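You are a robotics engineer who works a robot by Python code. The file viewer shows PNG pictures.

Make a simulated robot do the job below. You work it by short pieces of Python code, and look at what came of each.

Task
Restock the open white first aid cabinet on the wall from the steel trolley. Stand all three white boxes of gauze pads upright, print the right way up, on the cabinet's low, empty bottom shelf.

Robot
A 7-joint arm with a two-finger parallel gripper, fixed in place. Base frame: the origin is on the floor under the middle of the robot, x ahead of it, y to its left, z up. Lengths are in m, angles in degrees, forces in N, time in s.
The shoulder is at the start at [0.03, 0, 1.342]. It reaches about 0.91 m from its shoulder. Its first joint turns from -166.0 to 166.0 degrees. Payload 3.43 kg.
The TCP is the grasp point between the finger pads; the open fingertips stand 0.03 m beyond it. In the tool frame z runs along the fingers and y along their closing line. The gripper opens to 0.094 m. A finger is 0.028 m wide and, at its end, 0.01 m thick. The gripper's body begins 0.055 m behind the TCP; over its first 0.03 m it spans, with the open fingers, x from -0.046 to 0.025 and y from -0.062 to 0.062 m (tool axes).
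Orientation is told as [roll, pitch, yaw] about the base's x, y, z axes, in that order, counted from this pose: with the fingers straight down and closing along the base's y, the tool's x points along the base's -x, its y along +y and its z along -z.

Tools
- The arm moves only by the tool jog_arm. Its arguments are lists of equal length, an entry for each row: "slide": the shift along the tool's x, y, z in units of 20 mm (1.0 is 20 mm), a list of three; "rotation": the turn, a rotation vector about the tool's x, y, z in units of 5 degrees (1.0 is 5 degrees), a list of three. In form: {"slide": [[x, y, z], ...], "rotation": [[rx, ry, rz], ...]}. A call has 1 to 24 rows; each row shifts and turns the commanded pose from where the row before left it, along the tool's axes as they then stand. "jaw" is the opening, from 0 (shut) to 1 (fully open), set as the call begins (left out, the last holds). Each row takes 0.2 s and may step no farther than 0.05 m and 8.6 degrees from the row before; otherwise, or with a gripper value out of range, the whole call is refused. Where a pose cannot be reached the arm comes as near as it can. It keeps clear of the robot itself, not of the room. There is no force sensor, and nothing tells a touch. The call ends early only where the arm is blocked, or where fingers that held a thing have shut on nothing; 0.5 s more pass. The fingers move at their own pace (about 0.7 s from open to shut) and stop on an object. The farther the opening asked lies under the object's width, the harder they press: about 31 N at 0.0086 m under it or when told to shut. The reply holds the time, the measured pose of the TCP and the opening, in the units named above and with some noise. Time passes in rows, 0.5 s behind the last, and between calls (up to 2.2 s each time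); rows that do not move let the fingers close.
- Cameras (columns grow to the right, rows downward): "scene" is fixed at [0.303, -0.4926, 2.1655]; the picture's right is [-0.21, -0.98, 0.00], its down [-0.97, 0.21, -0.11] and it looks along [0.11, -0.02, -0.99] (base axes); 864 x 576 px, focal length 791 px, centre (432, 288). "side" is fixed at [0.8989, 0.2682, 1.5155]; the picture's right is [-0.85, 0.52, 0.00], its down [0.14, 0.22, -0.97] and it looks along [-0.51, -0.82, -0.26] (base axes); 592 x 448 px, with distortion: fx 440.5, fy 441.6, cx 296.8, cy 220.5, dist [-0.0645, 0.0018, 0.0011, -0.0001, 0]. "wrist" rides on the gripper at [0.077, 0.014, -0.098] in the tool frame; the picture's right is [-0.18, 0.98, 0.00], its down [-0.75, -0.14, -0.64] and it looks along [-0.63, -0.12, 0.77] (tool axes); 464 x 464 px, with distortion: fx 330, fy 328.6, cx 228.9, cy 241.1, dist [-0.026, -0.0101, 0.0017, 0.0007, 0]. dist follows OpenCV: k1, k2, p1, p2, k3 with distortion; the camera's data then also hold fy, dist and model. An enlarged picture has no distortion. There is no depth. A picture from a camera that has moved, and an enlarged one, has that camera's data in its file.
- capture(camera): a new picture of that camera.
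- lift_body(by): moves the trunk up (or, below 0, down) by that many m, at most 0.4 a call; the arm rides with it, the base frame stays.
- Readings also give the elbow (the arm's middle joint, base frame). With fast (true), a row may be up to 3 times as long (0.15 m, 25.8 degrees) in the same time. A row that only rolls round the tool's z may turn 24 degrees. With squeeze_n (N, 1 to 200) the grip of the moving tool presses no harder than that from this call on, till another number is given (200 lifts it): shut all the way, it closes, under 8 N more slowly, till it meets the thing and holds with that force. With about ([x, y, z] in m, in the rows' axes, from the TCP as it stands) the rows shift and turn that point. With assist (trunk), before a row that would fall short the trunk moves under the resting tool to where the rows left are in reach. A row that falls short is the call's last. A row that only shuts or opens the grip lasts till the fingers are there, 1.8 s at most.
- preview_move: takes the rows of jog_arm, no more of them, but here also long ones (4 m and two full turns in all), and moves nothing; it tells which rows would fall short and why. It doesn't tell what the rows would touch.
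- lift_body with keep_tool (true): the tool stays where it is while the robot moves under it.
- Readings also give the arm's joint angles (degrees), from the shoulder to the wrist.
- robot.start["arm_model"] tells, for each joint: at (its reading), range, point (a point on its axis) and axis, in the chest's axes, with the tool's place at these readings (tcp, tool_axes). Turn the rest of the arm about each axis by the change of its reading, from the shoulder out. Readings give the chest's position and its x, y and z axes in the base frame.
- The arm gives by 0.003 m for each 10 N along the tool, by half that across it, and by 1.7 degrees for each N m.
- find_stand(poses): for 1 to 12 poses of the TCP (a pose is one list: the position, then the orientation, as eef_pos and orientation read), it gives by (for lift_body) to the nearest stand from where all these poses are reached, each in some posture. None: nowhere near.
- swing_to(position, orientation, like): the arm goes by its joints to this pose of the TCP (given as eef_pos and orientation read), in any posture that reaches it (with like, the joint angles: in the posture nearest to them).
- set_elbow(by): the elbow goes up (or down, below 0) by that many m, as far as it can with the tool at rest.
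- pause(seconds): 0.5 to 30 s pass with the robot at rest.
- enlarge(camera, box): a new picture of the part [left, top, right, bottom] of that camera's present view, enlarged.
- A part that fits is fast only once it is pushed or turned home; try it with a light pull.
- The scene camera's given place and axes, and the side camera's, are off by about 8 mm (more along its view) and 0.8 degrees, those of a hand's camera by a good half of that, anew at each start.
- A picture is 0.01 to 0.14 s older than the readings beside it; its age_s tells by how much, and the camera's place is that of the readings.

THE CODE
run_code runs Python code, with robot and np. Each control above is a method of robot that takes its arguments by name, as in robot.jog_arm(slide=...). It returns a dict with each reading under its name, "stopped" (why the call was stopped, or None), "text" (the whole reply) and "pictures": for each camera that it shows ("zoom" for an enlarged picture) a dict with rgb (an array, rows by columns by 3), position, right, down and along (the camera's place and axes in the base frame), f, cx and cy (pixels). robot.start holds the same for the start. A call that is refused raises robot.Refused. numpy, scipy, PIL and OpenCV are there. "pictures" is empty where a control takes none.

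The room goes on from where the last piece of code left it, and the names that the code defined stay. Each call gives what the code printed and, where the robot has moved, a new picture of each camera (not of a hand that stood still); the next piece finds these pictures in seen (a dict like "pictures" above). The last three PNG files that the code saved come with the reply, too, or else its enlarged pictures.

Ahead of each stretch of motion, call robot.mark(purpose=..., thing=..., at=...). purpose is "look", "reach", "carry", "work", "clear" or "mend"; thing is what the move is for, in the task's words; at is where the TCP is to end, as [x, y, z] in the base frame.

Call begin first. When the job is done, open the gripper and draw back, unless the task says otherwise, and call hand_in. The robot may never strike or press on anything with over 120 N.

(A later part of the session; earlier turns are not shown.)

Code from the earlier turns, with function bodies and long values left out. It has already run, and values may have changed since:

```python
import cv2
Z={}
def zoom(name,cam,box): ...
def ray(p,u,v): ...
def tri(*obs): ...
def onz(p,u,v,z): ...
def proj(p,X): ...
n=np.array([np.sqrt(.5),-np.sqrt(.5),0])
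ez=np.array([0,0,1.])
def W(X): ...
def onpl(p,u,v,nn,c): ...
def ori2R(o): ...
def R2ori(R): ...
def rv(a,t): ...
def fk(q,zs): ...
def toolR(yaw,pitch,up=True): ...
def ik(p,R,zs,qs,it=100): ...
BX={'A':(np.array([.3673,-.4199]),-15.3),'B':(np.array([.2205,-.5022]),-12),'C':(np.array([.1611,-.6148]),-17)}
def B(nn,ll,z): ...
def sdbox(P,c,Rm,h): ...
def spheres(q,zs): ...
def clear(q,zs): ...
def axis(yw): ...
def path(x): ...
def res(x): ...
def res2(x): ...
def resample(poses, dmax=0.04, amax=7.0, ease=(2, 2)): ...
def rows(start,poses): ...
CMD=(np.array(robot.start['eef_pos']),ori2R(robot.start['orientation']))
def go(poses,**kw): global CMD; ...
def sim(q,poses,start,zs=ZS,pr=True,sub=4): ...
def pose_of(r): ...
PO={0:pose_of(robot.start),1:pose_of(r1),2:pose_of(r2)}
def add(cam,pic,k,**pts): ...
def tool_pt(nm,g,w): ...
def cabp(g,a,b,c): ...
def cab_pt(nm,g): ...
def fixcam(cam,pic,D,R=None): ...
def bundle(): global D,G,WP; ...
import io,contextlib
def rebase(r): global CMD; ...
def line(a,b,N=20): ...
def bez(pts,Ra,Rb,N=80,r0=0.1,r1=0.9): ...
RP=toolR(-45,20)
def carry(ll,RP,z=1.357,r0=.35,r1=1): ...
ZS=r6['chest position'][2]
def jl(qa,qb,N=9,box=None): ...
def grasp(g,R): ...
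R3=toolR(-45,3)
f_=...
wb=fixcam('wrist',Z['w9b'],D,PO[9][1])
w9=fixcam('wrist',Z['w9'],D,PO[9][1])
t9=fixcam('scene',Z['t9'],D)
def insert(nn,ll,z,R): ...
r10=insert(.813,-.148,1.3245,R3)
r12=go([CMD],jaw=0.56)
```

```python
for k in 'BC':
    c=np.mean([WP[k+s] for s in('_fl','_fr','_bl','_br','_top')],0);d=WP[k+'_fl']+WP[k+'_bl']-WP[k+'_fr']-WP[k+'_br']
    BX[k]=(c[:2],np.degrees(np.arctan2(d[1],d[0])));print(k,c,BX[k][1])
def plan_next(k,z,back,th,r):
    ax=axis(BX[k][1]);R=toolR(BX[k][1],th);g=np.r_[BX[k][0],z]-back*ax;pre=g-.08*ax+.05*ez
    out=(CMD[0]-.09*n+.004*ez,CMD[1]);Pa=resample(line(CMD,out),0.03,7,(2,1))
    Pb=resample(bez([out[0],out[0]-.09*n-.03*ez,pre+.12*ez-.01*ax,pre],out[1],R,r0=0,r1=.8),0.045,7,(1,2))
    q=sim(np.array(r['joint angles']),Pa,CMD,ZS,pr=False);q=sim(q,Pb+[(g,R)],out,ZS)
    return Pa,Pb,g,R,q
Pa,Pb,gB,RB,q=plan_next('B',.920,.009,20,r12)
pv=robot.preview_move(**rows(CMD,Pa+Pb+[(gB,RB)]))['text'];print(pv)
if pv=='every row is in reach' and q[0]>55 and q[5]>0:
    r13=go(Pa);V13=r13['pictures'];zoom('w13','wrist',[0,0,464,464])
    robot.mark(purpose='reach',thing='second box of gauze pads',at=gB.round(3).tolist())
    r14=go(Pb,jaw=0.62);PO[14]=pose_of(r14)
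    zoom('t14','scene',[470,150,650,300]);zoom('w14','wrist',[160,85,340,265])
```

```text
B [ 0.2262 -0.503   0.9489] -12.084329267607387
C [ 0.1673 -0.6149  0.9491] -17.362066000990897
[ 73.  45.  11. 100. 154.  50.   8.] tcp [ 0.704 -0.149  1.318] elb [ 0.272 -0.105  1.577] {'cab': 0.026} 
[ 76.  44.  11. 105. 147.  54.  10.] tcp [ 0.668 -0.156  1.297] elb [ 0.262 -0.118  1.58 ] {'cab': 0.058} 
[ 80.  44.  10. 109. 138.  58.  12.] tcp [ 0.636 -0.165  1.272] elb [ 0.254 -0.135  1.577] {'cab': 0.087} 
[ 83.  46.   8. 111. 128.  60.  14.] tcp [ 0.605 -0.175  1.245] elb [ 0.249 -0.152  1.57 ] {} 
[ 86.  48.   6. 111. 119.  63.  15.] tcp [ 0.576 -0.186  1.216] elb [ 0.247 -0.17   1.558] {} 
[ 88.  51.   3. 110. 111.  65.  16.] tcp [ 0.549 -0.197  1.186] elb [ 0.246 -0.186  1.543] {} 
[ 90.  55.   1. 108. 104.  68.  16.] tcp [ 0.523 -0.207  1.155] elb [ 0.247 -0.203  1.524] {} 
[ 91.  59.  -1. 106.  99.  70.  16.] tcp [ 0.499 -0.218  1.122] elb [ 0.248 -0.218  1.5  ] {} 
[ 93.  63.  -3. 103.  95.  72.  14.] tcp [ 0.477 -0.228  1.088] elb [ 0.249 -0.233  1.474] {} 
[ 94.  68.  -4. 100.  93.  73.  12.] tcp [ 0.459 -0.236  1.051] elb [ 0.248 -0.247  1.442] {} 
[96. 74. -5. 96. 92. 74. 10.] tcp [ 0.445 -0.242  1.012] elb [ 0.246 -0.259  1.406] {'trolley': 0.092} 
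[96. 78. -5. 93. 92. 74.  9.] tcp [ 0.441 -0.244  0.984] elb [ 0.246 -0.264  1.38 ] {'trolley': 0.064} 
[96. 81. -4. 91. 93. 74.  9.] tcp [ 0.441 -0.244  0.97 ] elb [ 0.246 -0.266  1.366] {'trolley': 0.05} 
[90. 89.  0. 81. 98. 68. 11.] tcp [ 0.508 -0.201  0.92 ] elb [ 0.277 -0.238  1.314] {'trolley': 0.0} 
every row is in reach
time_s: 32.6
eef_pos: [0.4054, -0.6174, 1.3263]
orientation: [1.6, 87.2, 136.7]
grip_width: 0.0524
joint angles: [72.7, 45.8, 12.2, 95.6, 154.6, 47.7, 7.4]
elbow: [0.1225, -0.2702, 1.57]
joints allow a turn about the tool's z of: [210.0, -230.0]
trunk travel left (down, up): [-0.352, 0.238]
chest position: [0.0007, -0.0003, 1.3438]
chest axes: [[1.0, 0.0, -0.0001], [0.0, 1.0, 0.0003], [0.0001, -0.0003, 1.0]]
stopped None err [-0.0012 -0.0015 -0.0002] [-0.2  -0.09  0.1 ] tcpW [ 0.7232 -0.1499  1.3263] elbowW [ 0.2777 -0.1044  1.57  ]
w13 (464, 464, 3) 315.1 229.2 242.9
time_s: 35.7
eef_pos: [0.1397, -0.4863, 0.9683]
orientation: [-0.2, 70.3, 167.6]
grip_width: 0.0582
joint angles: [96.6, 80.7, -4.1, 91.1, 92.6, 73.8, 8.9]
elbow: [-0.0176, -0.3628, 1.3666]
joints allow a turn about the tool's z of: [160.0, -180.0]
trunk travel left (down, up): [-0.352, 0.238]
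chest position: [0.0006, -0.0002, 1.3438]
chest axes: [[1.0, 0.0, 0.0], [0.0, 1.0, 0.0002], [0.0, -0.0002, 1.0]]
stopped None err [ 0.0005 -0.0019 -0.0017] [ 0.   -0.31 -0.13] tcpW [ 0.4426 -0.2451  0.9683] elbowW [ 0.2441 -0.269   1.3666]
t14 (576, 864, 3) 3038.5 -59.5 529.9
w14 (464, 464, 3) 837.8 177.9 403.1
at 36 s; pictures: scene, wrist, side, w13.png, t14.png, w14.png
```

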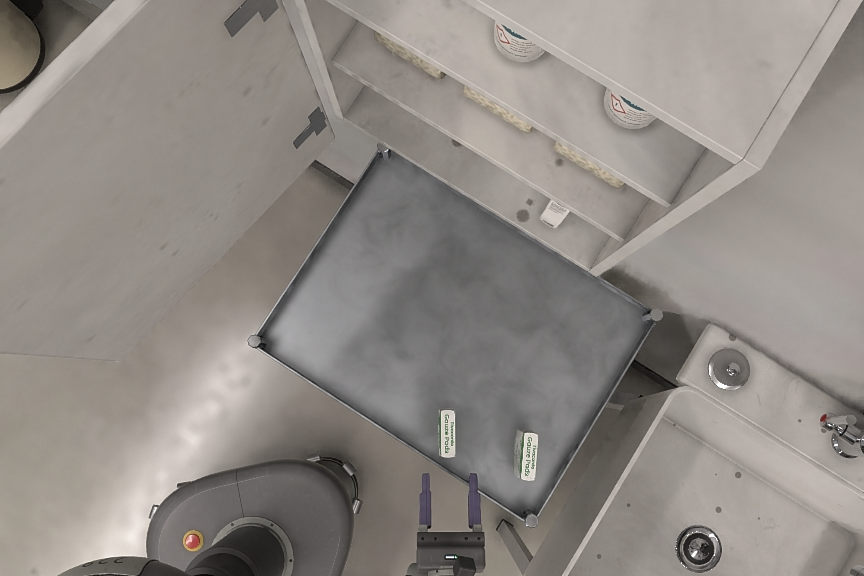

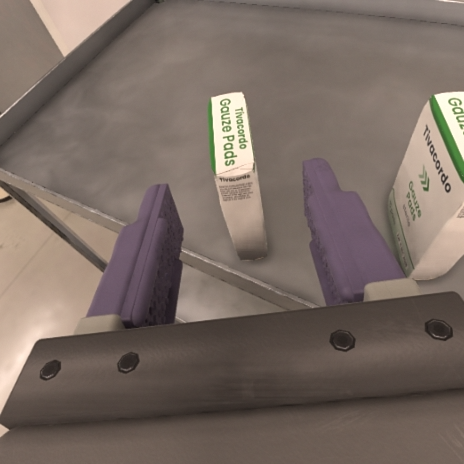

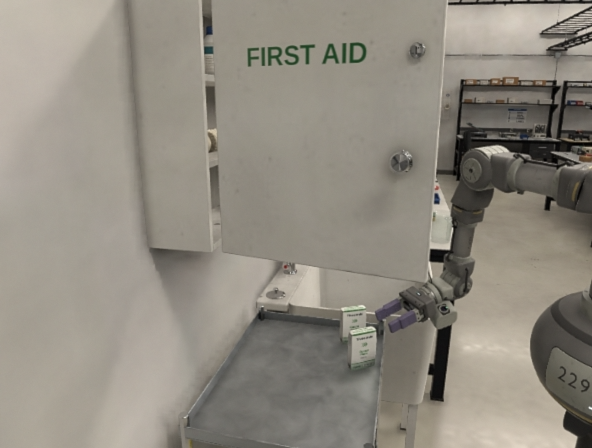

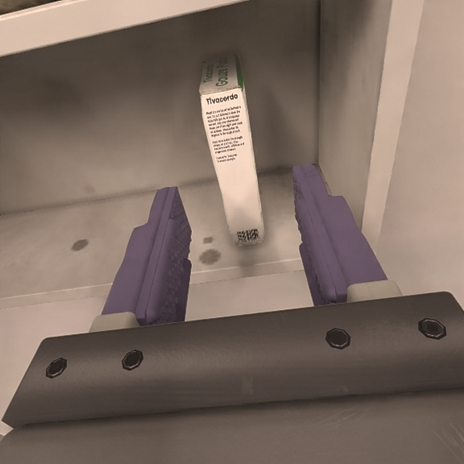

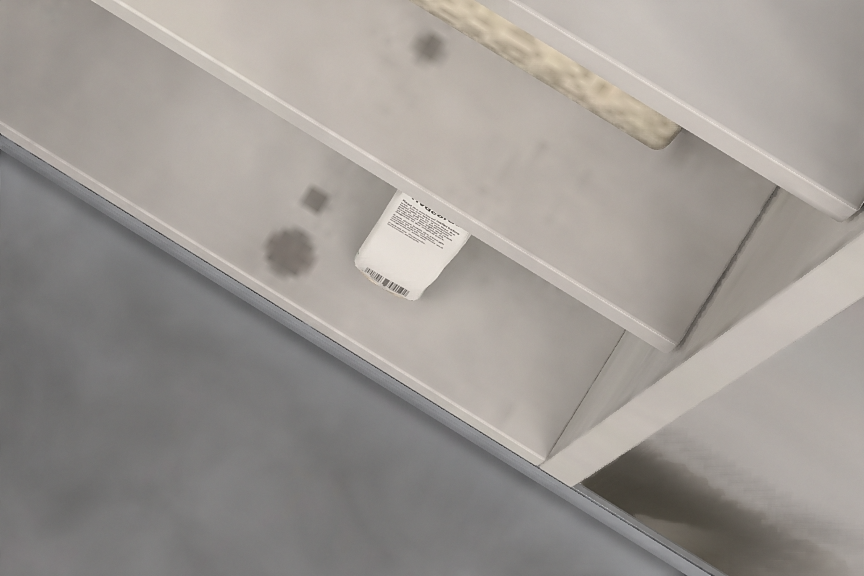

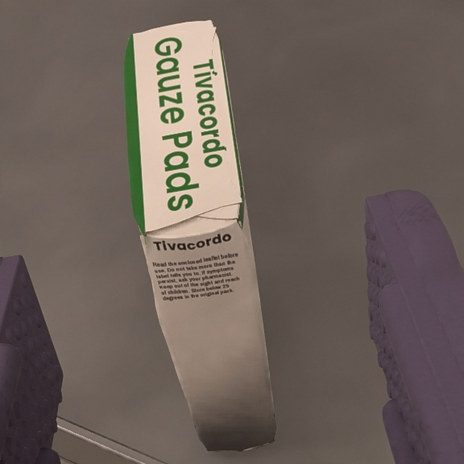

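```python
w=fixcam('wrist',Z['w14'],D,PO[14][1]);tb=fixcam('scene',Z['tBC'],D)
for a,b in[((170,51),(191,110)),((181,203),(188,324))]:print(tri((w,*a),(tb,*b)),onz(w,*a,.9496),onz(tb,*b,.9496))
T=np.array([onz(w,*uv,.9489) for uv in[(133,35),(216,28),(145,231),(242,205)]]);lat=np.cross(ez,axis(BX['B'][1]))
off=(T.mean(0)-np.r_[BX['B'][0],0])@lat;print(T.mean(0),off);assert abs(off)<.004
gB=gB+.6*off*lat
r15=grasp(gB,RB);PO[15]=pose_of(r15)
zoom('s15','side',[330,290,460,390]);zoom('w15','wrist',[90,40,390,340]);zoom('t15','scene',[380,395,560,535])
```

```text
(array([ 0.2517, -0.5072,  0.9477]), [0.0001, 0.0001]) [ 0.2491 -0.5069  0.9496] [ 0.2518 -0.507   0.9496]
(array([ 0.2003, -0.4953,  0.9493]), [0.0004, 0.0004]) [ 0.2    -0.4956  0.9496] [ 0.2004 -0.4949  0.9496]
[ 0.2261 -0.5035  0.9489] -0.0004586405621521752
time_s: 37.3
eef_pos: [0.2184, -0.5012, 0.9194]
orientation: [-0.4, 70.3, 167.5]
grip_width: 0.0582
joint angles: [90.7, 89.1, 0.8, 80.6, 97.5, 67.7, 10.9]
elbow: [0.027, -0.3632, 1.3099]
joints allow a turn about the tool's z of: [160.0, -200.0]
trunk travel left (down, up): [-0.352, 0.238]
chest position: [0.0006, -0.0003, 1.3438]
chest axes: [[1.0, 0.0, 0.0], [0.0, 1.0, 0.0003], [0.0, -0.0003, 1.0]]
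stopped None err [ 0.001   0.0002 -0.0006] [ 0.07 -0.32 -0.04] tcpW [ 0.5088 -0.2     0.9194] elbowW [ 0.2759 -0.2377  1.3099]
lateral 0.00043959487477136886
time_s: 38.9
eef_pos: [0.2186, -0.5014, 0.9199]
orientation: [-0.4, 70.3, 167.5]
grip_width: 0.0289
joint angles: [90.6, 89.1, 0.9, 80.6, 97.5, 67.7, 10.9]
elbow: [0.027, -0.3632, 1.3099]
joints allow a turn about the tool's z of: [160.0, -200.0]
trunk travel left (down, up): [-0.352, 0.238]
chest position: [0.0007, -0.0003, 1.3438]
chest axes: [[1.0, 0.0, 0.0], [0.0, 1.0, 0.0003], [0.0, -0.0003, 1.0]]
stopped None err [ 0.0012  0.     -0.0001] [ 0.07 -0.32 -0.04] tcpW [ 0.5091 -0.2     0.9199] elbowW [ 0.2759 -0.2377  1.3099]
s15 (450, 592, 3) 1933.3 -142.0 -304.9
w15 (464, 464, 3) 499.1 214.8 312.9
t15 (576, 864, 3) 3255.5 275.7 -440.2
at 39 s; pictures: scene, wrist, side, s15.png, w15.png, t15.png
```

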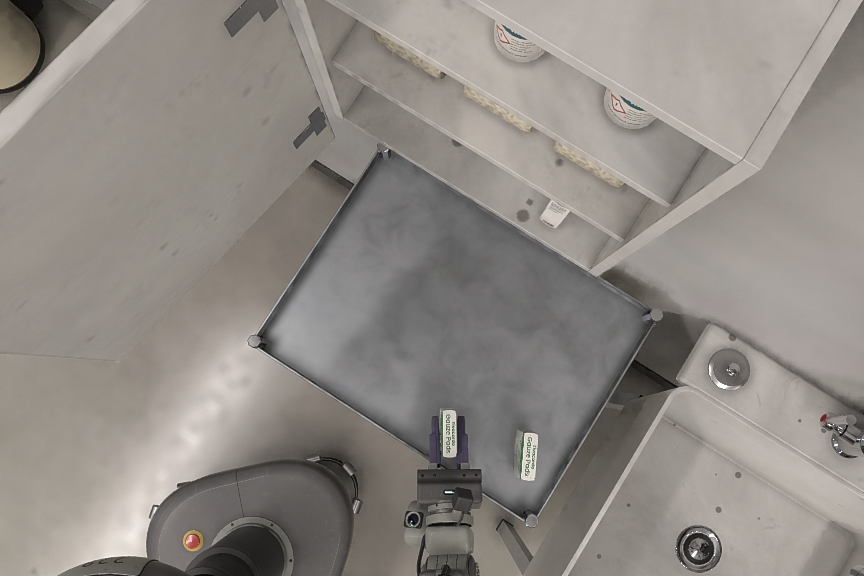

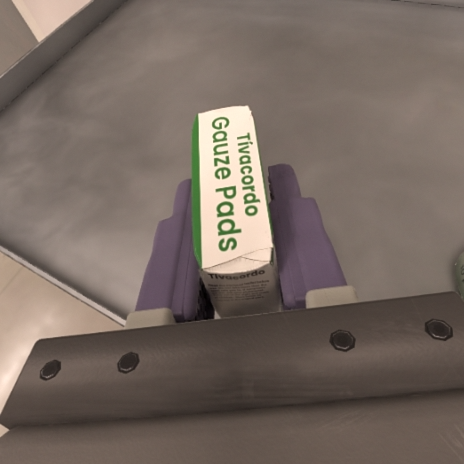

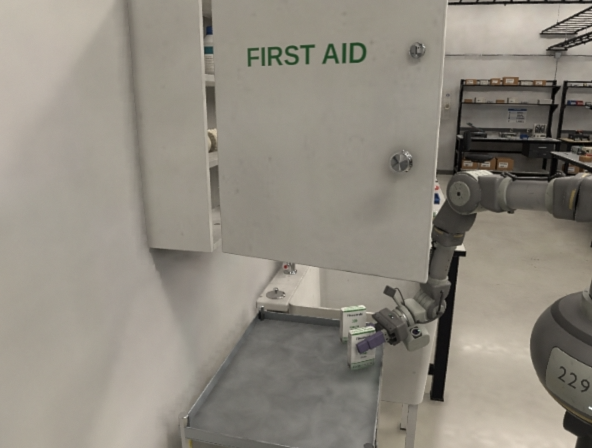

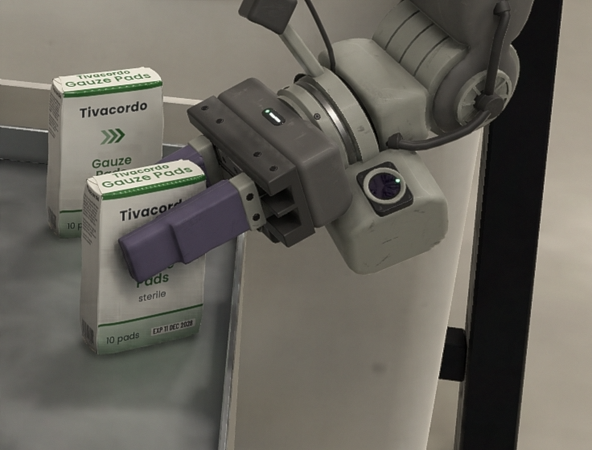

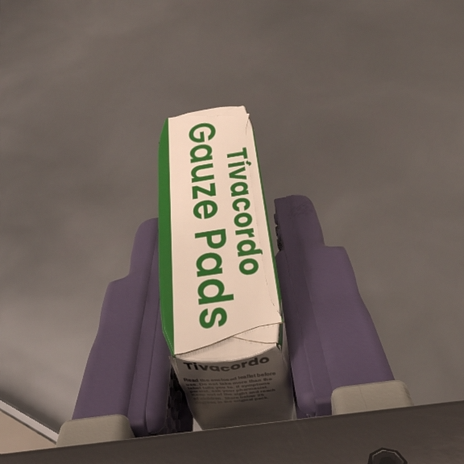

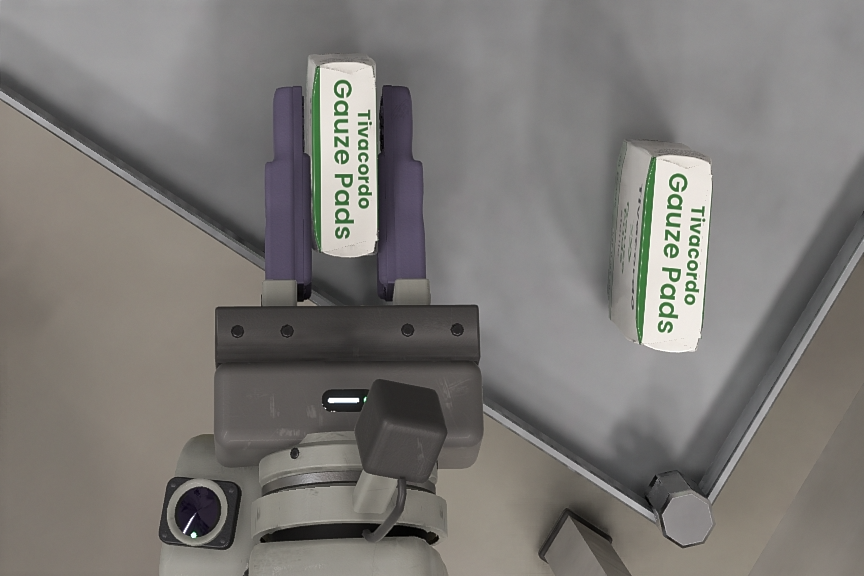

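```python
zB=r15['eef_pos'][2]+.4177;lB=-.084
robot.mark(purpose='carry',thing='second box of gauze pads',at=B(.815,lB,zB).round(3).tolist())
def shift(a,b,box=(165,110,275,350)):
    x0,y0,x1,y1=box;g=lambda p:cv2.cvtColor(p['rgb'],cv2.COLOR_RGB2GRAY)
    m=cv2.matchTemplate(g(b),g(a)[y0:y1,x0:x1],cv2.TM_CCOEFF_NORMED);_,v,_,loc=cv2.minMaxLoc(m);return loc[0]-x0,loc[1]-y0,v
r16=go([(CMD[0]+h*ez,CMD[1]) for h in(.008,.02,.03)])
zoom('w16','wrist',[90,40,390,340]);s=shift(Z['w15'],Z['w16']);print(s)
if abs(s[0])<=2 and abs(s[1])<=2 and s[2]>.85 and r16['grip_width']>.028:
    Pc=carry(lB,RP,zB+.014,r0=.25);q=sim(np.array(r16['joint angles']),Pc+[(B(.815,lB,zB),RP)],CMD,ZS)
    if q[0]>38 and q[5]>0:
        r17=go(Pc);PO[17]=pose_of(r17);zoom('w17','wrist',[90,40,390,340]);print(shift(Z['w15'],Z['w17']))
```

```text
time_s: 40.1
eef_pos: [0.2179, -0.5016, 0.9477]
orientation: [-0.5, 70.2, 167.4]
grip_width: 0.0289
joint angles: [90.8, 84.2, 1.0, 85.8, 97.5, 67.6, 10.5]
elbow: [0.0237, -0.3665, 1.3441]
joints allow a turn about the tool's z of: [160.0, -200.0]
trunk travel left (down, up): [-0.352, 0.238]
chest position: [0.0007, -0.0003, 1.3438]
chest axes: [[1.0, 0.0, -0.0001], [0.0, 1.0, 0.0003], [0.0001, -0.0003, 1.0]]
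stopped None err [ 0.0005 -0.0002 -0.0023] [ 0.12 -0.23 -0.05] tcpW [ 0.5088 -0.2006  0.9477] elbowW [ 0.2759 -0.2424  1.3441]
w16 (464, 464, 3) 499.1 214.8 312.9
(0, 0, 0.9990507364273071)
[91. 82.  1. 87. 97. 67. 11.] tcp [ 0.508 -0.201  0.96 ] elb [ 0.276 -0.24   1.354] {'trolley': 0.04} 
[91. 79.  1. 90. 98. 67. 11.] tcp [ 0.509 -0.2    0.98 ] elb [ 0.276 -0.239  1.374] {'trolley': 0.06} 
[90. 75.  1. 94. 98. 67. 11.] tcp [ 0.512 -0.198  1.009] elb [ 0.274 -0.235  1.402] {'trolley': 0.089} 
[90. 69.  2. 99. 98. 66. 13.] tcp [ 0.518 -0.192  1.048] elb [ 0.272 -0.227  1.438] {} 
[ 89.  64.   2. 102.  98.  65.  15.] tcp [ 0.526 -0.184  1.086] elb [ 0.269 -0.215  1.471] {} 
[ 88.  58.   3. 105. 100.  64.  17.] tcp [ 0.538 -0.174  1.122] elb [ 0.265 -0.2    1.503] {} 
[ 86.  53.   4. 108. 103.  61.  19.] tcp [ 0.551 -0.162  1.157] elb [ 0.259 -0.182  1.532] {} 
[ 84.  48.   6. 111. 108.  57.  20.] tcp [ 0.567 -0.149  1.191] elb [ 0.252 -0.162  1.559] {} 
[ 82.  43.   7. 113. 116.  53.  21.] tcp [ 0.585 -0.135  1.224] elb [ 0.245 -0.139  1.583] {} 
[ 78.  39.   9. 114. 125.  48.  20.] tcp [ 0.605 -0.121  1.255] elb [ 0.239 -0.115  1.604] {} 
[ 74.  35.   9. 113. 135.  42.  19.] tcp [ 0.627 -0.107  1.285] elb [ 0.234 -0.089  1.619] {'cab': 0.095} 
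[ 68.  33.   8. 111. 146.  35.  17.] tcp [ 0.652 -0.095  1.313] elb [ 0.232 -0.065  1.629] {'cab': 0.075} 
[ 64.  32.   7. 107. 153.  30.  15.] tcp [ 0.672 -0.087  1.333] elb [ 0.234 -0.049  1.632] {'cab': 0.057} 
[ 62.  32.   6. 104. 156.  27.  14.] tcp [ 0.687 -0.084  1.346] elb [ 0.237 -0.042  1.631] {'cab': 0.044} 
[ 62.  33.   6. 102. 156.  25.  14.] tcp [ 0.695 -0.084  1.352] elb [ 0.239 -0.041  1.63 ] {'cab': 0.036} 
[ 61.  51.  11.  71. 151.  11.  17.] tcp [ 0.815 -0.084  1.338] elb [ 0.315 -0.057  1.546] {'cab': -0.082, 'wall': 0.047} 
time_s: 43.5
eef_pos: [0.431, -0.5487, 1.3532]
orientation: [0.5, 70.2, 135.5]
grip_width: 0.0289
joint angles: [61.6, 32.1, 5.5, 102.8, 156.1, 26.1, 14.7]
elbow: [0.1378, -0.1941, 1.6337]
joints allow a turn about the tool's z of: [170.0, -300.0]
trunk travel left (down, up): [-0.352, 0.238]
chest position: [0.0009, -0.0001, 1.3438]
chest axes: [[1.0, 0.0, -0.0002], [0.0, 1.0, 0.0001], [0.0002, -0.0001, 1.0]]
stopped None err [-0.001   0.0021  0.0016] [-0.26 -0.02  0.03] tcpW [ 0.6928 -0.0832  1.3532] elbowW [ 0.2347 -0.0398  1.6337]
w17 (464, 464, 3) 499.1 214.8 312.9
(0, 0, 0.9612656831741333)
at 44 s; pictures: scene, wrist, side, w16.png, w17.png
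```

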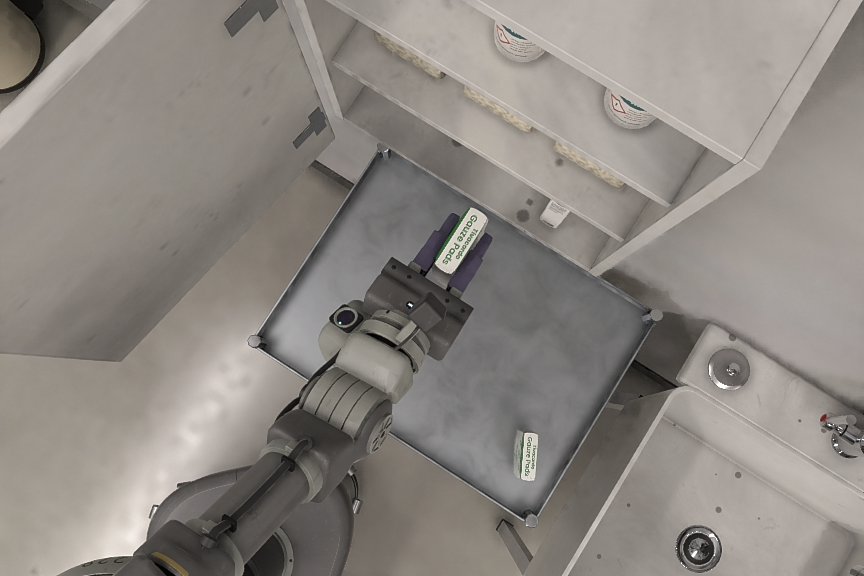

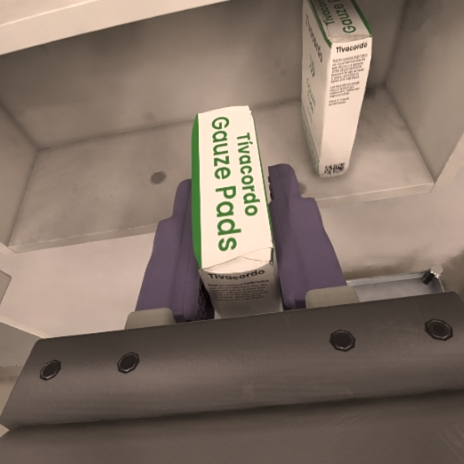

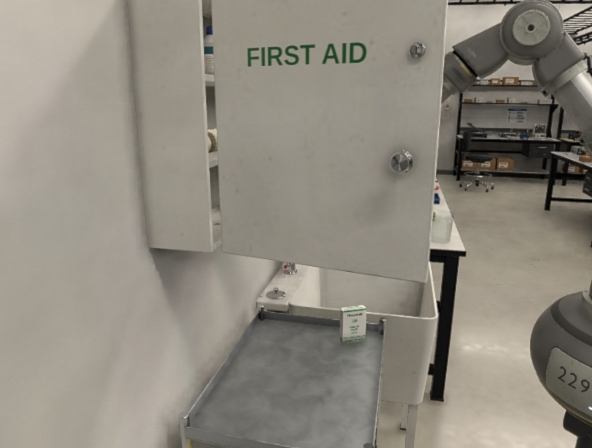

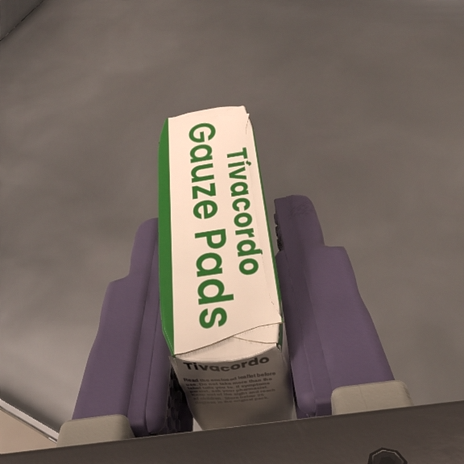

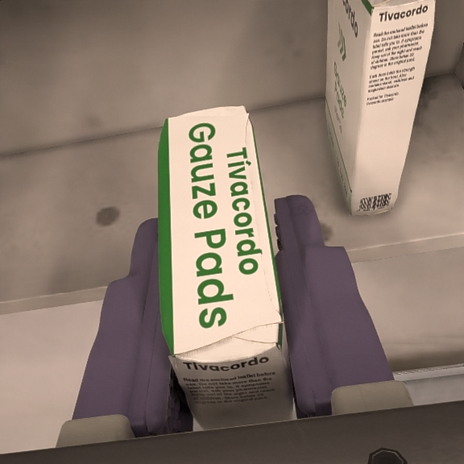

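```python
r18=insert(.815,lB,zB-.0015,RP);PO[18]=pose_of(r18);print(zB)
zoom('t18','scene',[420,130,600,280]);zoom('w18','wrist',[90,40,390,340])
```

```text
time_s: 45.9
eef_pos: [0.5177, -0.6374, 1.3368]
orientation: [0.8, 70.3, 135.6]
grip_width: 0.0289
joint angles: [58.7, 50.3, 6.5, 70.8, 144.9, 12.6, 26.2]
elbow: [0.1922, -0.2565, 1.548]
joints allow a turn about the tool's z of: [170.0, -310.0]
trunk travel left (down, up): [-0.352, 0.238]
chest position: [0.0002, 0.0006, 1.3417]
chest axes: [[1.0, 0.0, -0.0002], [0.0, 1.0, 0.0002], [0.0002, -0.0002, 1.0]]
stopped None err [ 0.0008 -0.0017  0.0007] [-0.4  -0.02 -0.15] tcpW [ 0.8168 -0.0846  1.3368] elbowW [ 0.3173 -0.0455  1.548 ]
1.3376000000000001
t18 (576, 864, 3) 3038.5 132.5 606.7
w18 (464, 464, 3) 499.1 214.8 312.9
at 46 s; pictures: scene, wrist, side, t18.png, w18.png
```

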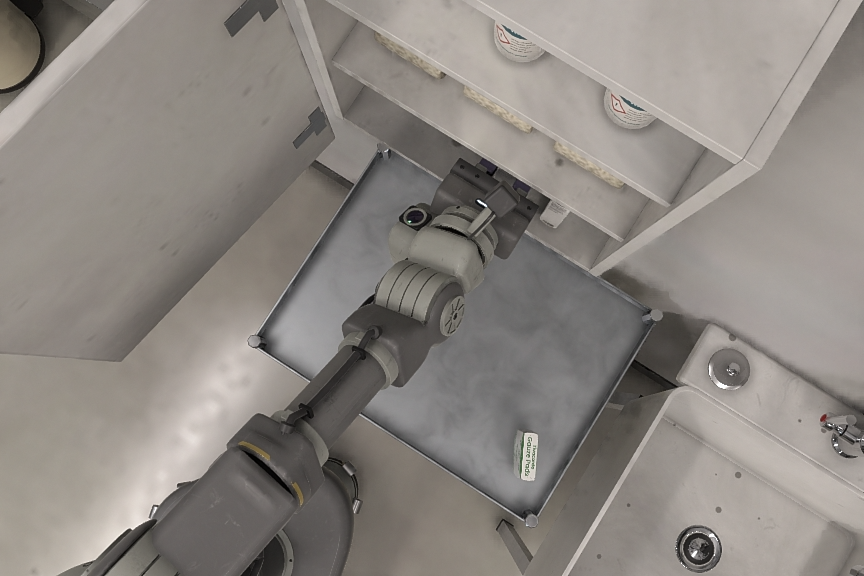

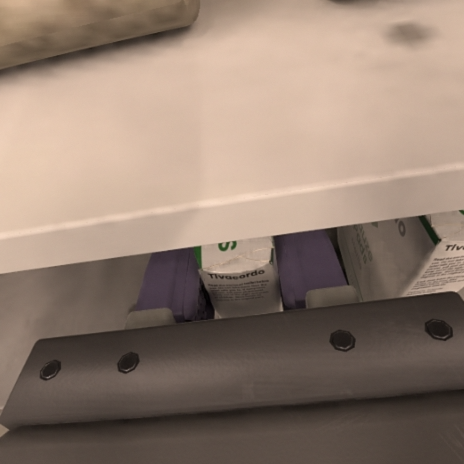

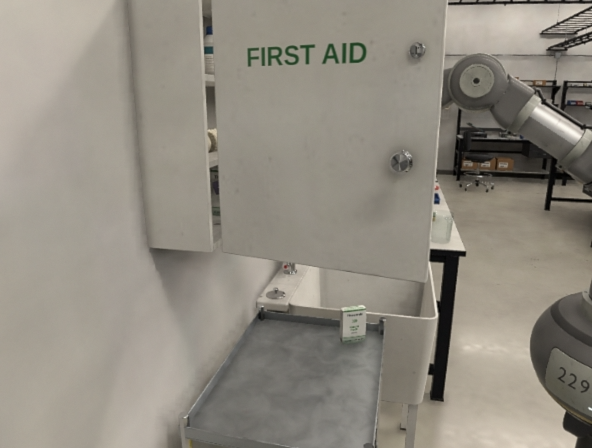

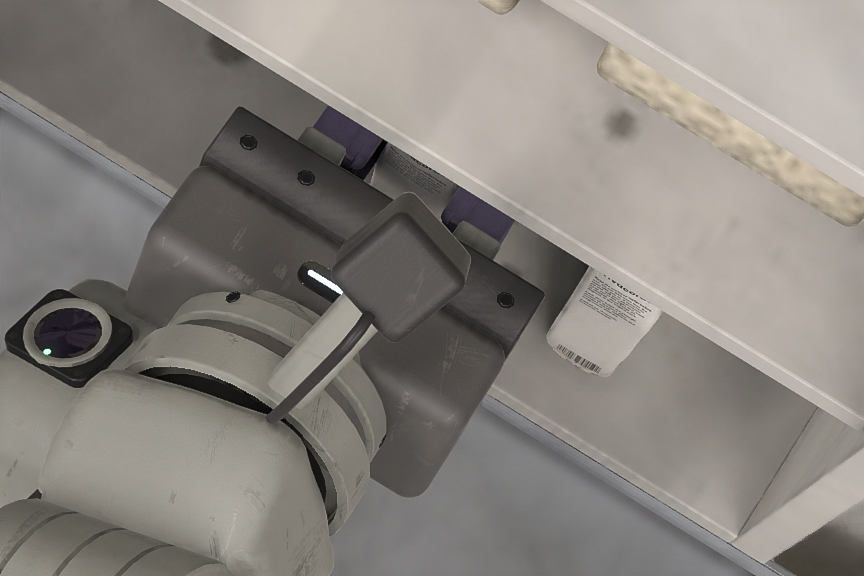

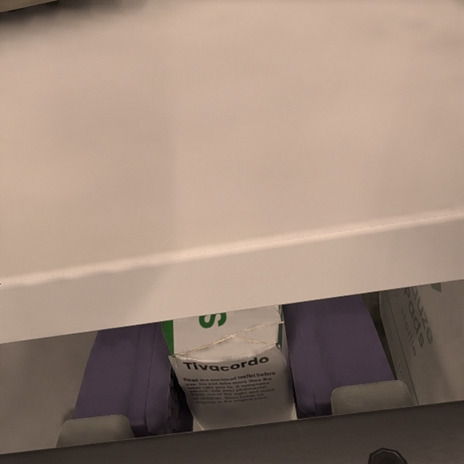

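```python
robot.mark(purpose='clear',thing='second box of gauze pads',at=B(.725,lB,zB+.003).round(3).tolist())
r19=go([CMD],jaw=0.54)
Pa,Pb,gC,RC,q=plan_next('C',.925,.009,20,r19)
pv=robot.preview_move(**rows(CMD,Pa+Pb+[(gC,RC)]))['text'];print(pv)
if pv=='every row is in reach' and q[0]>55 and q[5]>0 and r19['grip_width']>.049 and abs(W(r19['eef_pos'])[1]-W(r18['eef_pos'])[1])<.003:
    r20=go(Pa);PO[20]=pose_of(r20);zoom('w20','wrist',[0,0,464,464])
    robot.mark(purpose='reach',thing='third box of gauze pads',at=gC.round(3).tolist())
    r21=go(Pb,jaw=0.62);PO[21]=pose_of(r21)
    zoom('s21','side',[335,265,475,370]);zoom('w21','wrist',[160,85,340,265])
```

```text
time_s: 46.6
eef_pos: [0.5165, -0.6366, 1.3356]
orientation: [-0.3, 70.0, 134.7]
grip_width: 0.0509
joint angles: [59.2, 50.4, 7.3, 70.8, 144.3, 12.3, 26.6]
elbow: [0.1916, -0.2596, 1.5459]
joints allow a turn about the tool's z of: [170.0, -310.0]
trunk travel left (down, up): [-0.352, 0.238]
chest position: [0.0001, 0.0005, 1.3416]
chest axes: [[1.0, 0.0, -0.0002], [0.0, 1.0, 0.0002], [0.0002, -0.0002, 1.0]]
stopped None err [-0.0004 -0.0009 -0.0005] [ 0.07 -0.07 -0.02] tcpW [ 0.8154 -0.0849  1.3356] elbowW [ 0.319  -0.0481  1.5459]
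[ 57.  36.  -1. 100. 152.  28.  21.] tcp [ 0.706 -0.088  1.332] elb [ 0.259 -0.029  1.616] {'cab': 0.025} 
[ 62.  35.  -0. 106. 146.  35.  22.] tcp [ 0.673 -0.106  1.31 ] elb [ 0.252 -0.048  1.619] {'cab': 0.055} 
[ 67.  37.   0. 109. 138.  42.  23.] tcp [ 0.645 -0.129  1.286] elb [ 0.25  -0.07   1.613] {'cab': 0.08} 
[ 72.  39.  -0. 111. 130.  48.  24.] tcp [ 0.62  -0.154  1.261] elb [ 0.251 -0.095  1.602] {} 
[ 76.  42.  -2. 110. 122.  54.  25.] tcp [ 0.597 -0.18   1.235] elb [ 0.254 -0.121  1.586] {} 
[ 80.  47.  -3. 108. 115.  59.  25.] tcp [ 0.575 -0.206  1.208] elb [ 0.257 -0.147  1.566] {} 
[ 84.  51.  -5. 105. 109.  64.  25.] tcp [ 0.555 -0.233  1.18 ] elb [ 0.259 -0.172  1.542] {} 
[ 87.  56.  -6. 101. 104.  68.  25.] tcp [ 0.536 -0.259  1.152] elb [ 0.259 -0.197  1.514] {} 
[89. 62. -8. 95. 99. 71. 26.] tcp [ 0.518 -0.285  1.121] elb [ 0.258 -0.219  1.483] {} 
[92. 67. -9. 89. 96. 74. 26.] tcp [ 0.502 -0.309  1.089] elb [ 0.255 -0.239  1.449] {} 
[ 94.  73. -10.  83.  94.  76.  26.] tcp [ 0.488 -0.332  1.055] elb [ 0.249 -0.256  1.412] {} 
[ 97.  80. -10.  76.  94.  77.  27.] tcp [ 0.477 -0.35   1.017] elb [ 0.242 -0.268  1.372] {'trolley': 0.097} 
[ 97.  84. -10.  70.  93.  77.  27.] tcp [ 0.474 -0.357  0.989] elb [ 0.238 -0.273  1.342] {'trolley': 0.07} 
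[ 98.  87. -10.  68.  93.  77.  28.] tcp [ 0.474 -0.358  0.975] elb [ 0.237 -0.273  1.327] {'trolley': 0.055} 
[92. 96. -7. 54. 97. 71. 32.] tcp [ 0.545 -0.321  0.925] elb [ 0.261 -0.244  1.267] {'trolley': 0.005} 
every row is in reach
time_s: 48.4
eef_pos: [0.4531, -0.5718, 1.3409]
orientation: [-0.4, 70.1, 134.7]
grip_width: 0.0509
joint angles: [55.9, 36.9, -1.1, 95.6, 151.9, 25.0, 22.5]
elbow: [0.1676, -0.2077, 1.6108]
joints allow a turn about the tool's z of: [170.0, -300.0]
trunk travel left (down, up): [-0.352, 0.238]
chest position: [0.0001, 0.0006, 1.3416]
chest axes: [[1.0, 0.0, -0.0001], [0.0, 1.0, 0.0001], [0.0001, -0.0001, 1.0]]
stopped None err [-0.0002  0.0002  0.0008] [ 0.03 -0.17  0.08] tcpW [ 0.7247 -0.0839  1.3409] elbowW [ 0.2654 -0.0284  1.6108]
w20 (464, 464, 3) 315.1 229.2 242.9
time_s: 51.9
eef_pos: [0.083, -0.5904, 0.9736]
orientation: [-0.5, 70.4, 162.2]
grip_width: 0.0586
joint angles: [98.1, 87.0, -9.4, 67.2, 93.0, 77.0, 27.9]
elbow: [-0.0278, -0.3609, 1.3264]
joints allow a turn about the tool's z of: [140.0, -200.0]
trunk travel left (down, up): [-0.352, 0.238]
chest position: [-0.0001, 0.0005, 1.3417]
chest axes: [[1.0, 0.0, 0.0], [0.0, 1.0, 0.0003], [0.0, -0.0003, 1.0]]
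stopped None err [ 0.0007 -0.0021 -0.0014] [ 0.04 -0.43  0.03] tcpW [ 0.4762 -0.3588  0.9736] elbowW [ 0.2355 -0.2749  1.3264]
s21 (450, 592, 3) 1820.4 -158.1 -180.1
w21 (464, 464, 3) 837.8 177.9 403.1
at 52 s; pictures: scene, wrist, side, w20.png, s21.png, w21.png
```

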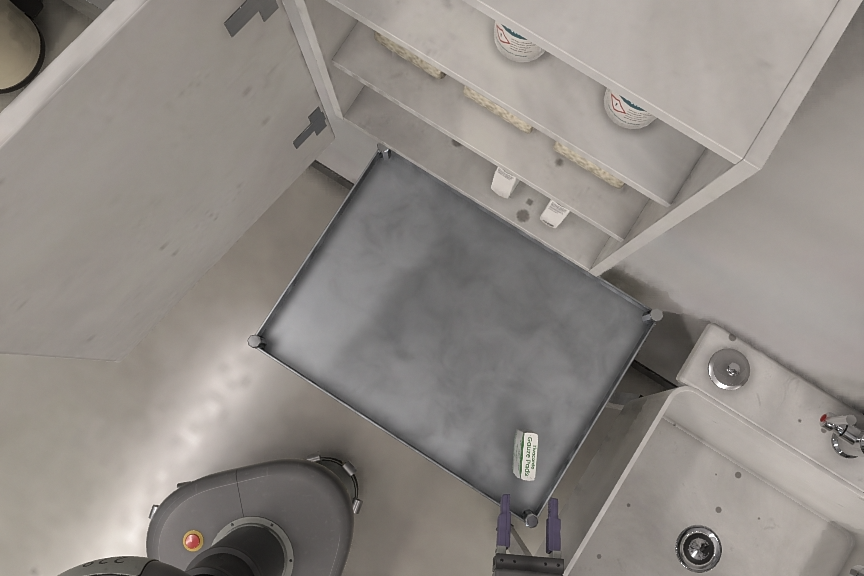

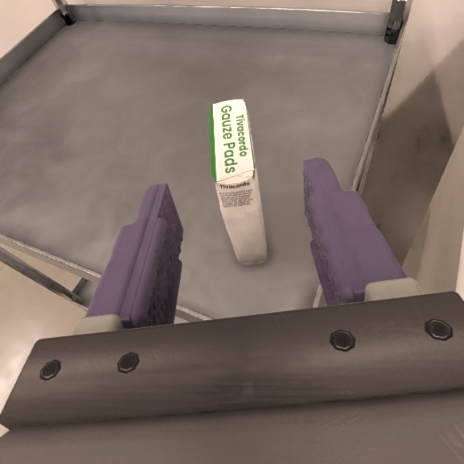

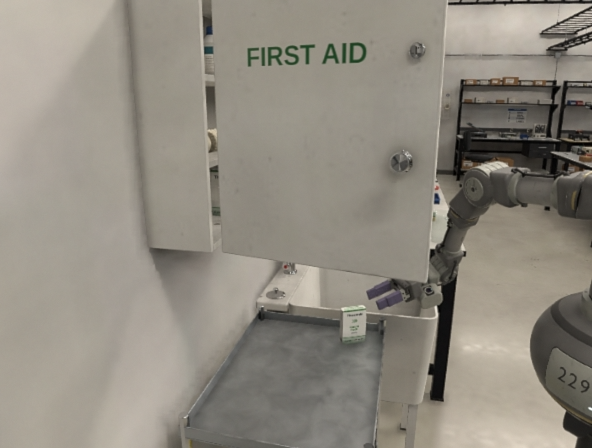

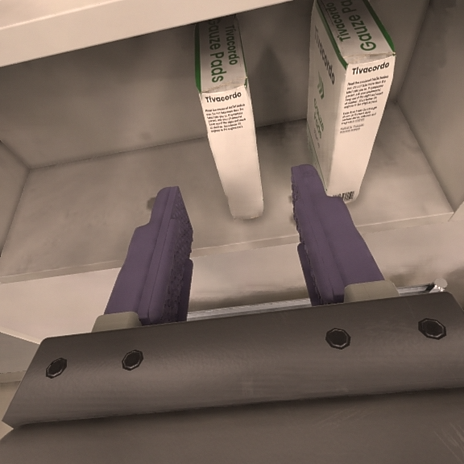

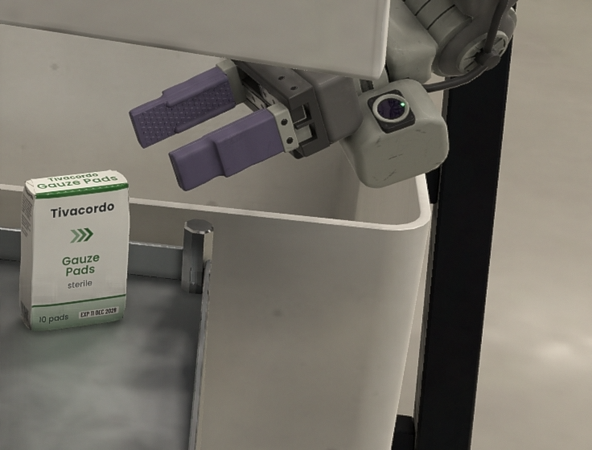

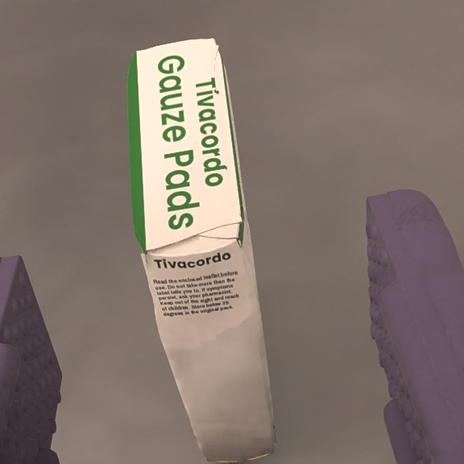

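```python
w=fixcam('wrist',Z['w21'],D,PO[21][1])
T=np.array([onz(w,*uv,.9489) for uv in[(136,52),(218,45),(147,250),(242,223)]]);lat=np.cross(ez,axis(BX['C'][1]))
off=(T.mean(0)-np.r_[BX['C'][0],0])@lat;print(T.mean(0),off);assert abs(off)<.004
gC=gC+.6*off*lat
r22=grasp(gC,RC);PO[22]=pose_of(r22)
zoom('s22','side',[330,275,440,358]);zoom('w22','wrist',[90,40,390,340]);zoom('t22','scene',[440,420,620,560])
```

```text
[ 0.1676 -0.616   0.9489] -0.0009951551995387282
time_s: 53.5
eef_pos: [0.1595, -0.6151, 0.925]
orientation: [-0.6, 70.4, 162.1]
grip_width: 0.0586
joint angles: [92.8, 96.4, -5.6, 53.7, 95.5, 70.2, 32.5]
elbow: [0.007, -0.3556, 1.2682]
joints allow a turn about the tool's z of: [140.0, -210.0]
trunk travel left (down, up): [-0.352, 0.238]
chest position: [-0.0001, 0.0004, 1.3417]
chest axes: [[1.0, 0.0, 0.0], [0.0, 1.0, 0.0003], [0.0, -0.0003, 1.0]]
stopped None err [ 0.001  -0.0024  0.    ] [ 0.07 -0.44  0.03] tcpW [ 0.5477 -0.3222  0.925 ] elbowW [ 0.2564 -0.2465  1.2682]
lateral -0.0019487200540802391
time_s: 54.6
eef_pos: [0.1595, -0.6127, 0.9244]
orientation: [-0.5, 70.3, 162.1]
grip_width: 0.0275
joint angles: [92.7, 96.0, -5.4, 54.6, 95.7, 70.1, 31.9]
elbow: [0.008, -0.3581, 1.2671]
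joints allow a turn about the tool's z of: [140.0, -200.0]
trunk travel left (down, up): [-0.352, 0.238]
chest position: [-0.0001, 0.0004, 1.3417]
chest axes: [[1.0, 0.0, 0.0], [0.0, 1.0, 0.0003], [0.0, -0.0003, 1.0]]
stopped None err [ 0.0006 -0.0013 -0.0006] [ 0.07 -0.34 -0.07] tcpW [ 0.546  -0.3205  0.9244] elbowW [ 0.2589 -0.2476  1.2671]
s22 (450, 592, 3) 2332.9 -176.3 -286.4
w22 (464, 464, 3) 499.1 214.8 312.9
t22 (576, 864, 3) 3255.5 28.8 -543.1
at 55 s; pictures: scene, wrist, side, s22.png, w22.png, t22.png
```

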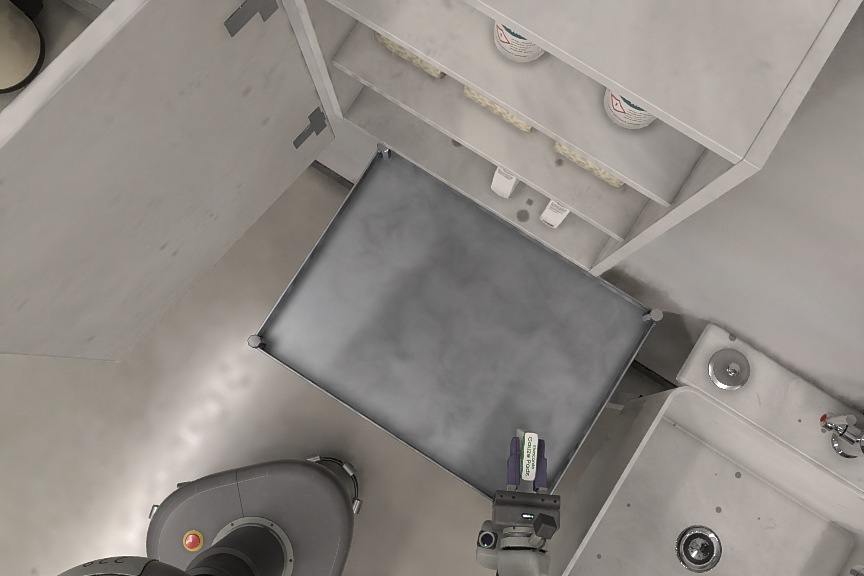

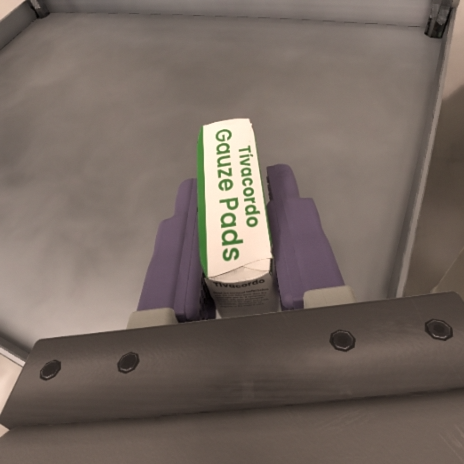

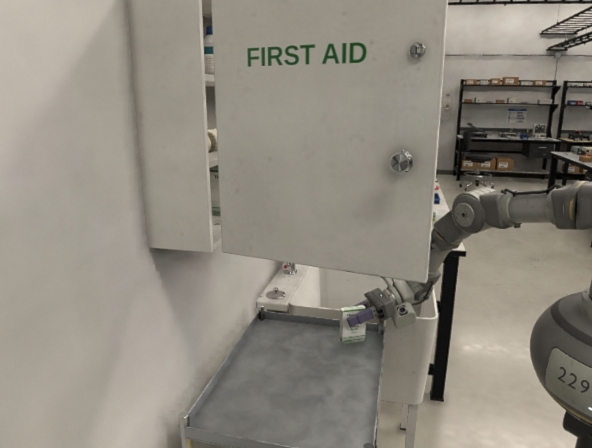

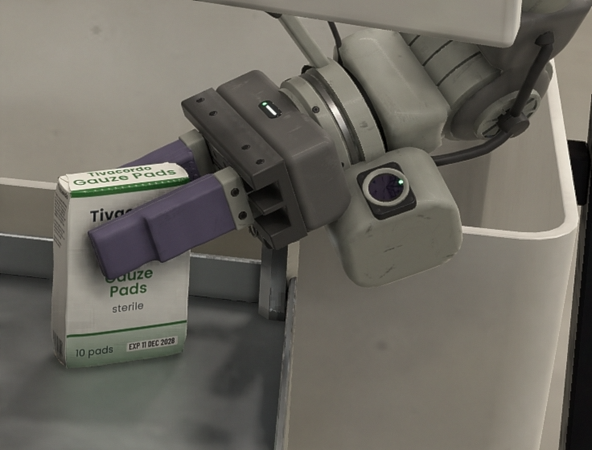

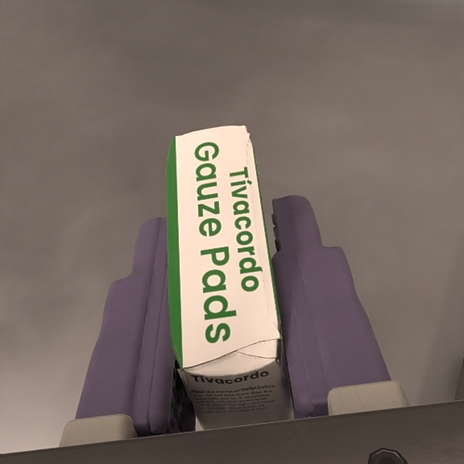

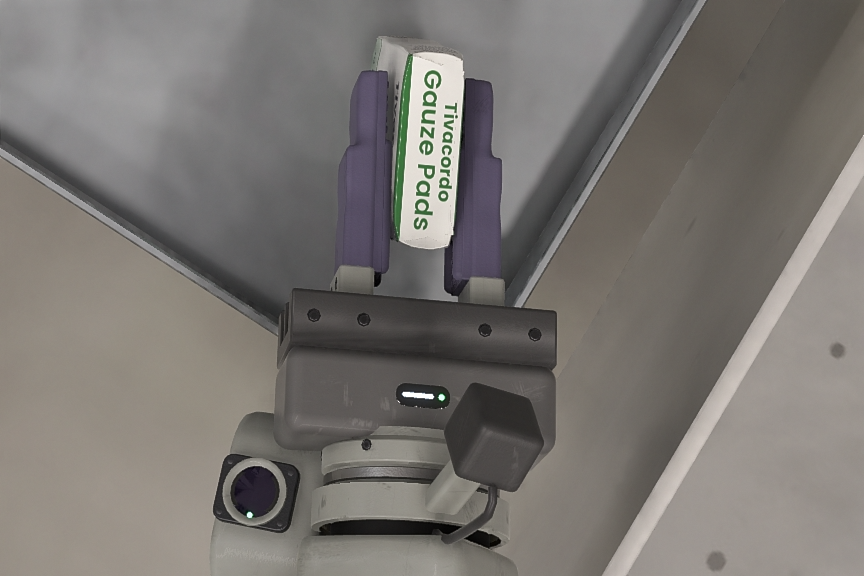

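```python
zC=r22['eef_pos'][2]+.417;lC=-.021
Pc=carry(lC,RP,zC+.012,r0=.3);q=sim(np.array(r22['joint angles']),Pc+[(B(.815,lC,zC),RP)],CMD,ZS)
print(robot.preview_move(**rows(CMD,Pc+[(B(.815,lC,zC),RP)]))['text'])
```

```text
[93. 94. -6. 57. 96. 70. 31.] tcp [ 0.545 -0.32   0.934] elb [ 0.26  -0.247  1.279] {'trolley': 0.013} 
[92. 91. -5. 61. 96. 70. 31.] tcp [ 0.545 -0.318  0.953] elb [ 0.264 -0.248  1.3  ] {'trolley': 0.028} 
[92. 86. -5. 67. 96. 70. 29.] tcp [ 0.547 -0.312  0.981] elb [ 0.268 -0.248  1.332] {'trolley': 0.052} 
[91. 80. -5. 74. 97. 69. 28.] tcp [ 0.55  -0.3    1.016] elb [ 0.273 -0.242  1.371] {'trolley': 0.085} 
[90. 74. -4. 81. 98. 69. 27.] tcp [ 0.555 -0.284  1.05 ] elb [ 0.275 -0.233  1.408] {} 
[88. 69. -4. 87. 99. 67. 27.] tcp [ 0.561 -0.265  1.082] elb [ 0.277 -0.221  1.441] {} 
[ 86.  64.  -3.  92. 100.  66.  26.] tcp [ 0.568 -0.244  1.112] elb [ 0.277 -0.206  1.472] {} 
[ 84.  59.  -2.  97. 103.  63.  26.] tcp [ 0.576 -0.22   1.141] elb [ 0.275 -0.189  1.501] {} 
[ 82.  54.  -0. 102. 107.  61.  25.] tcp [ 0.584 -0.196  1.169] elb [ 0.271 -0.17   1.529] {} 
[ 80.  49.   1. 106. 113.  57.  24.] tcp [ 0.594 -0.171  1.195] elb [ 0.267 -0.149  1.554] {} 
[ 77.  45.   3. 110. 119.  53.  23.] tcp [ 0.604 -0.145  1.221] elb [ 0.261 -0.126  1.576] {} 
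[ 73.  40.   4. 112. 127.  49.  21.] tcp [ 0.615 -0.119  1.246] elb [ 0.254 -0.102  1.596] {} 
[ 69.  37.   5. 114. 136.  45.  19.] tcp [ 0.628 -0.093  1.27 ] elb [ 0.248 -0.076  1.613] {'cab': 0.093} 
[ 64.  34.   4. 114. 147.  40.  16.] tcp [ 0.642 -0.068  1.294] elb [ 0.242 -0.05   1.626] {'cab': 0.082} 
[ 57.  32.   3. 112. 157.  34.  13.] tcp [ 0.659 -0.044  1.318] elb [ 0.238 -0.024  1.634] {'door': 0.09, 'cab': 0.068} 
[ 51.  31.  -1. 109. 164.  30.  12.] tcp [ 0.675 -0.029  1.336] elb [ 0.238 -0.001  1.637] {'door': 0.072, 'cab': 0.055} 
[ 43.  31.  -9. 106. 164.  28.  16.] tcp [ 0.688 -0.022  1.348] elb [0.24  0.022 1.636] {'door': 0.064, 'cab': 0.043} 
[ 43.  31.  -9. 104. 164.  26.  17.] tcp [ 0.695 -0.021  1.353] elb [0.242 0.023 1.635] {'door': 0.062, 'cab': 0.036} 
[ 48.  49.  -3.  73. 158.  13.  22.] tcp [ 0.815 -0.021  1.341] elb [0.318 0.006 1.556] {'door': 0.048, 'cab': -0.082, 'wall': 0.047} 
every row is in reach
at 55 s; pictures: scene, wrist, side
```

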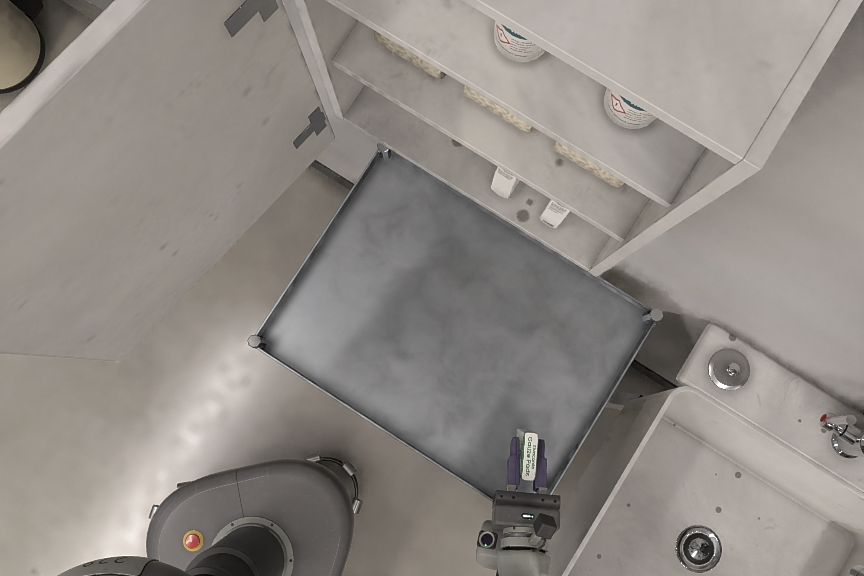

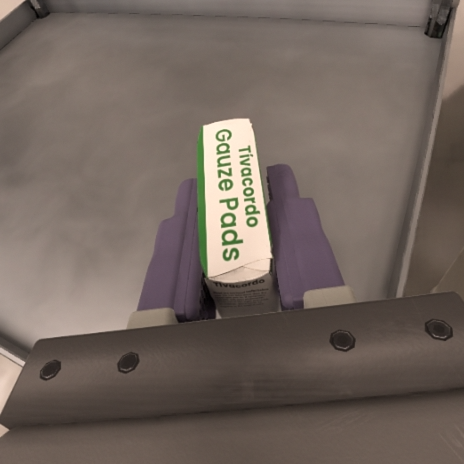

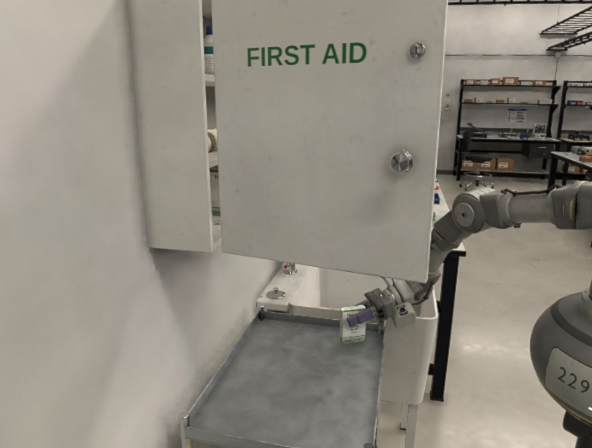

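```python
Pc=carry(lC,toolR(-42.5,20),zC+.012,r0=.3)
robot.mark(purpose='carry',thing='third box of gauze pads',at=B(.815,lC,zC).round(3).tolist())
r23=go(Pc);PO[23]=pose_of(r23);zoom('w23','wrist',[90,40,390,340]);print(shift(Z['w22'],Z['w23']))
```

```text
time_s: 58.9
eef_pos: [0.4769, -0.5065, 1.3527]
orientation: [-0.9, 70.3, 136.7]
grip_width: 0.0275
joint angles: [49.2, 31.1, -2.4, 104.2, 160.1, 26.9, 16.3]
elbow: [0.1722, -0.1672, 1.6357]
joints allow a turn about the tool's z of: [160.0, -310.0]
trunk travel left (down, up): [-0.352, 0.238]
chest position: [0.0001, 0.0005, 1.3413]
chest axes: [[1.0, 0.0, -0.0001], [0.0, 1.0, 0.0002], [0.0001, -0.0002, 1.0]]
stopped None err [ 0.0003 -0.0002 -0.0007] [ 0.02 -0.43  0.05] tcpW [ 0.6954 -0.0209  1.3527] elbowW [0.24   0.0035 1.6357]
w23 (464, 464, 3) 499.1 214.8 312.9
(0, 0, 0.9803212285041809)
at 59 s; pictures: scene, wrist, side, w23.png
```

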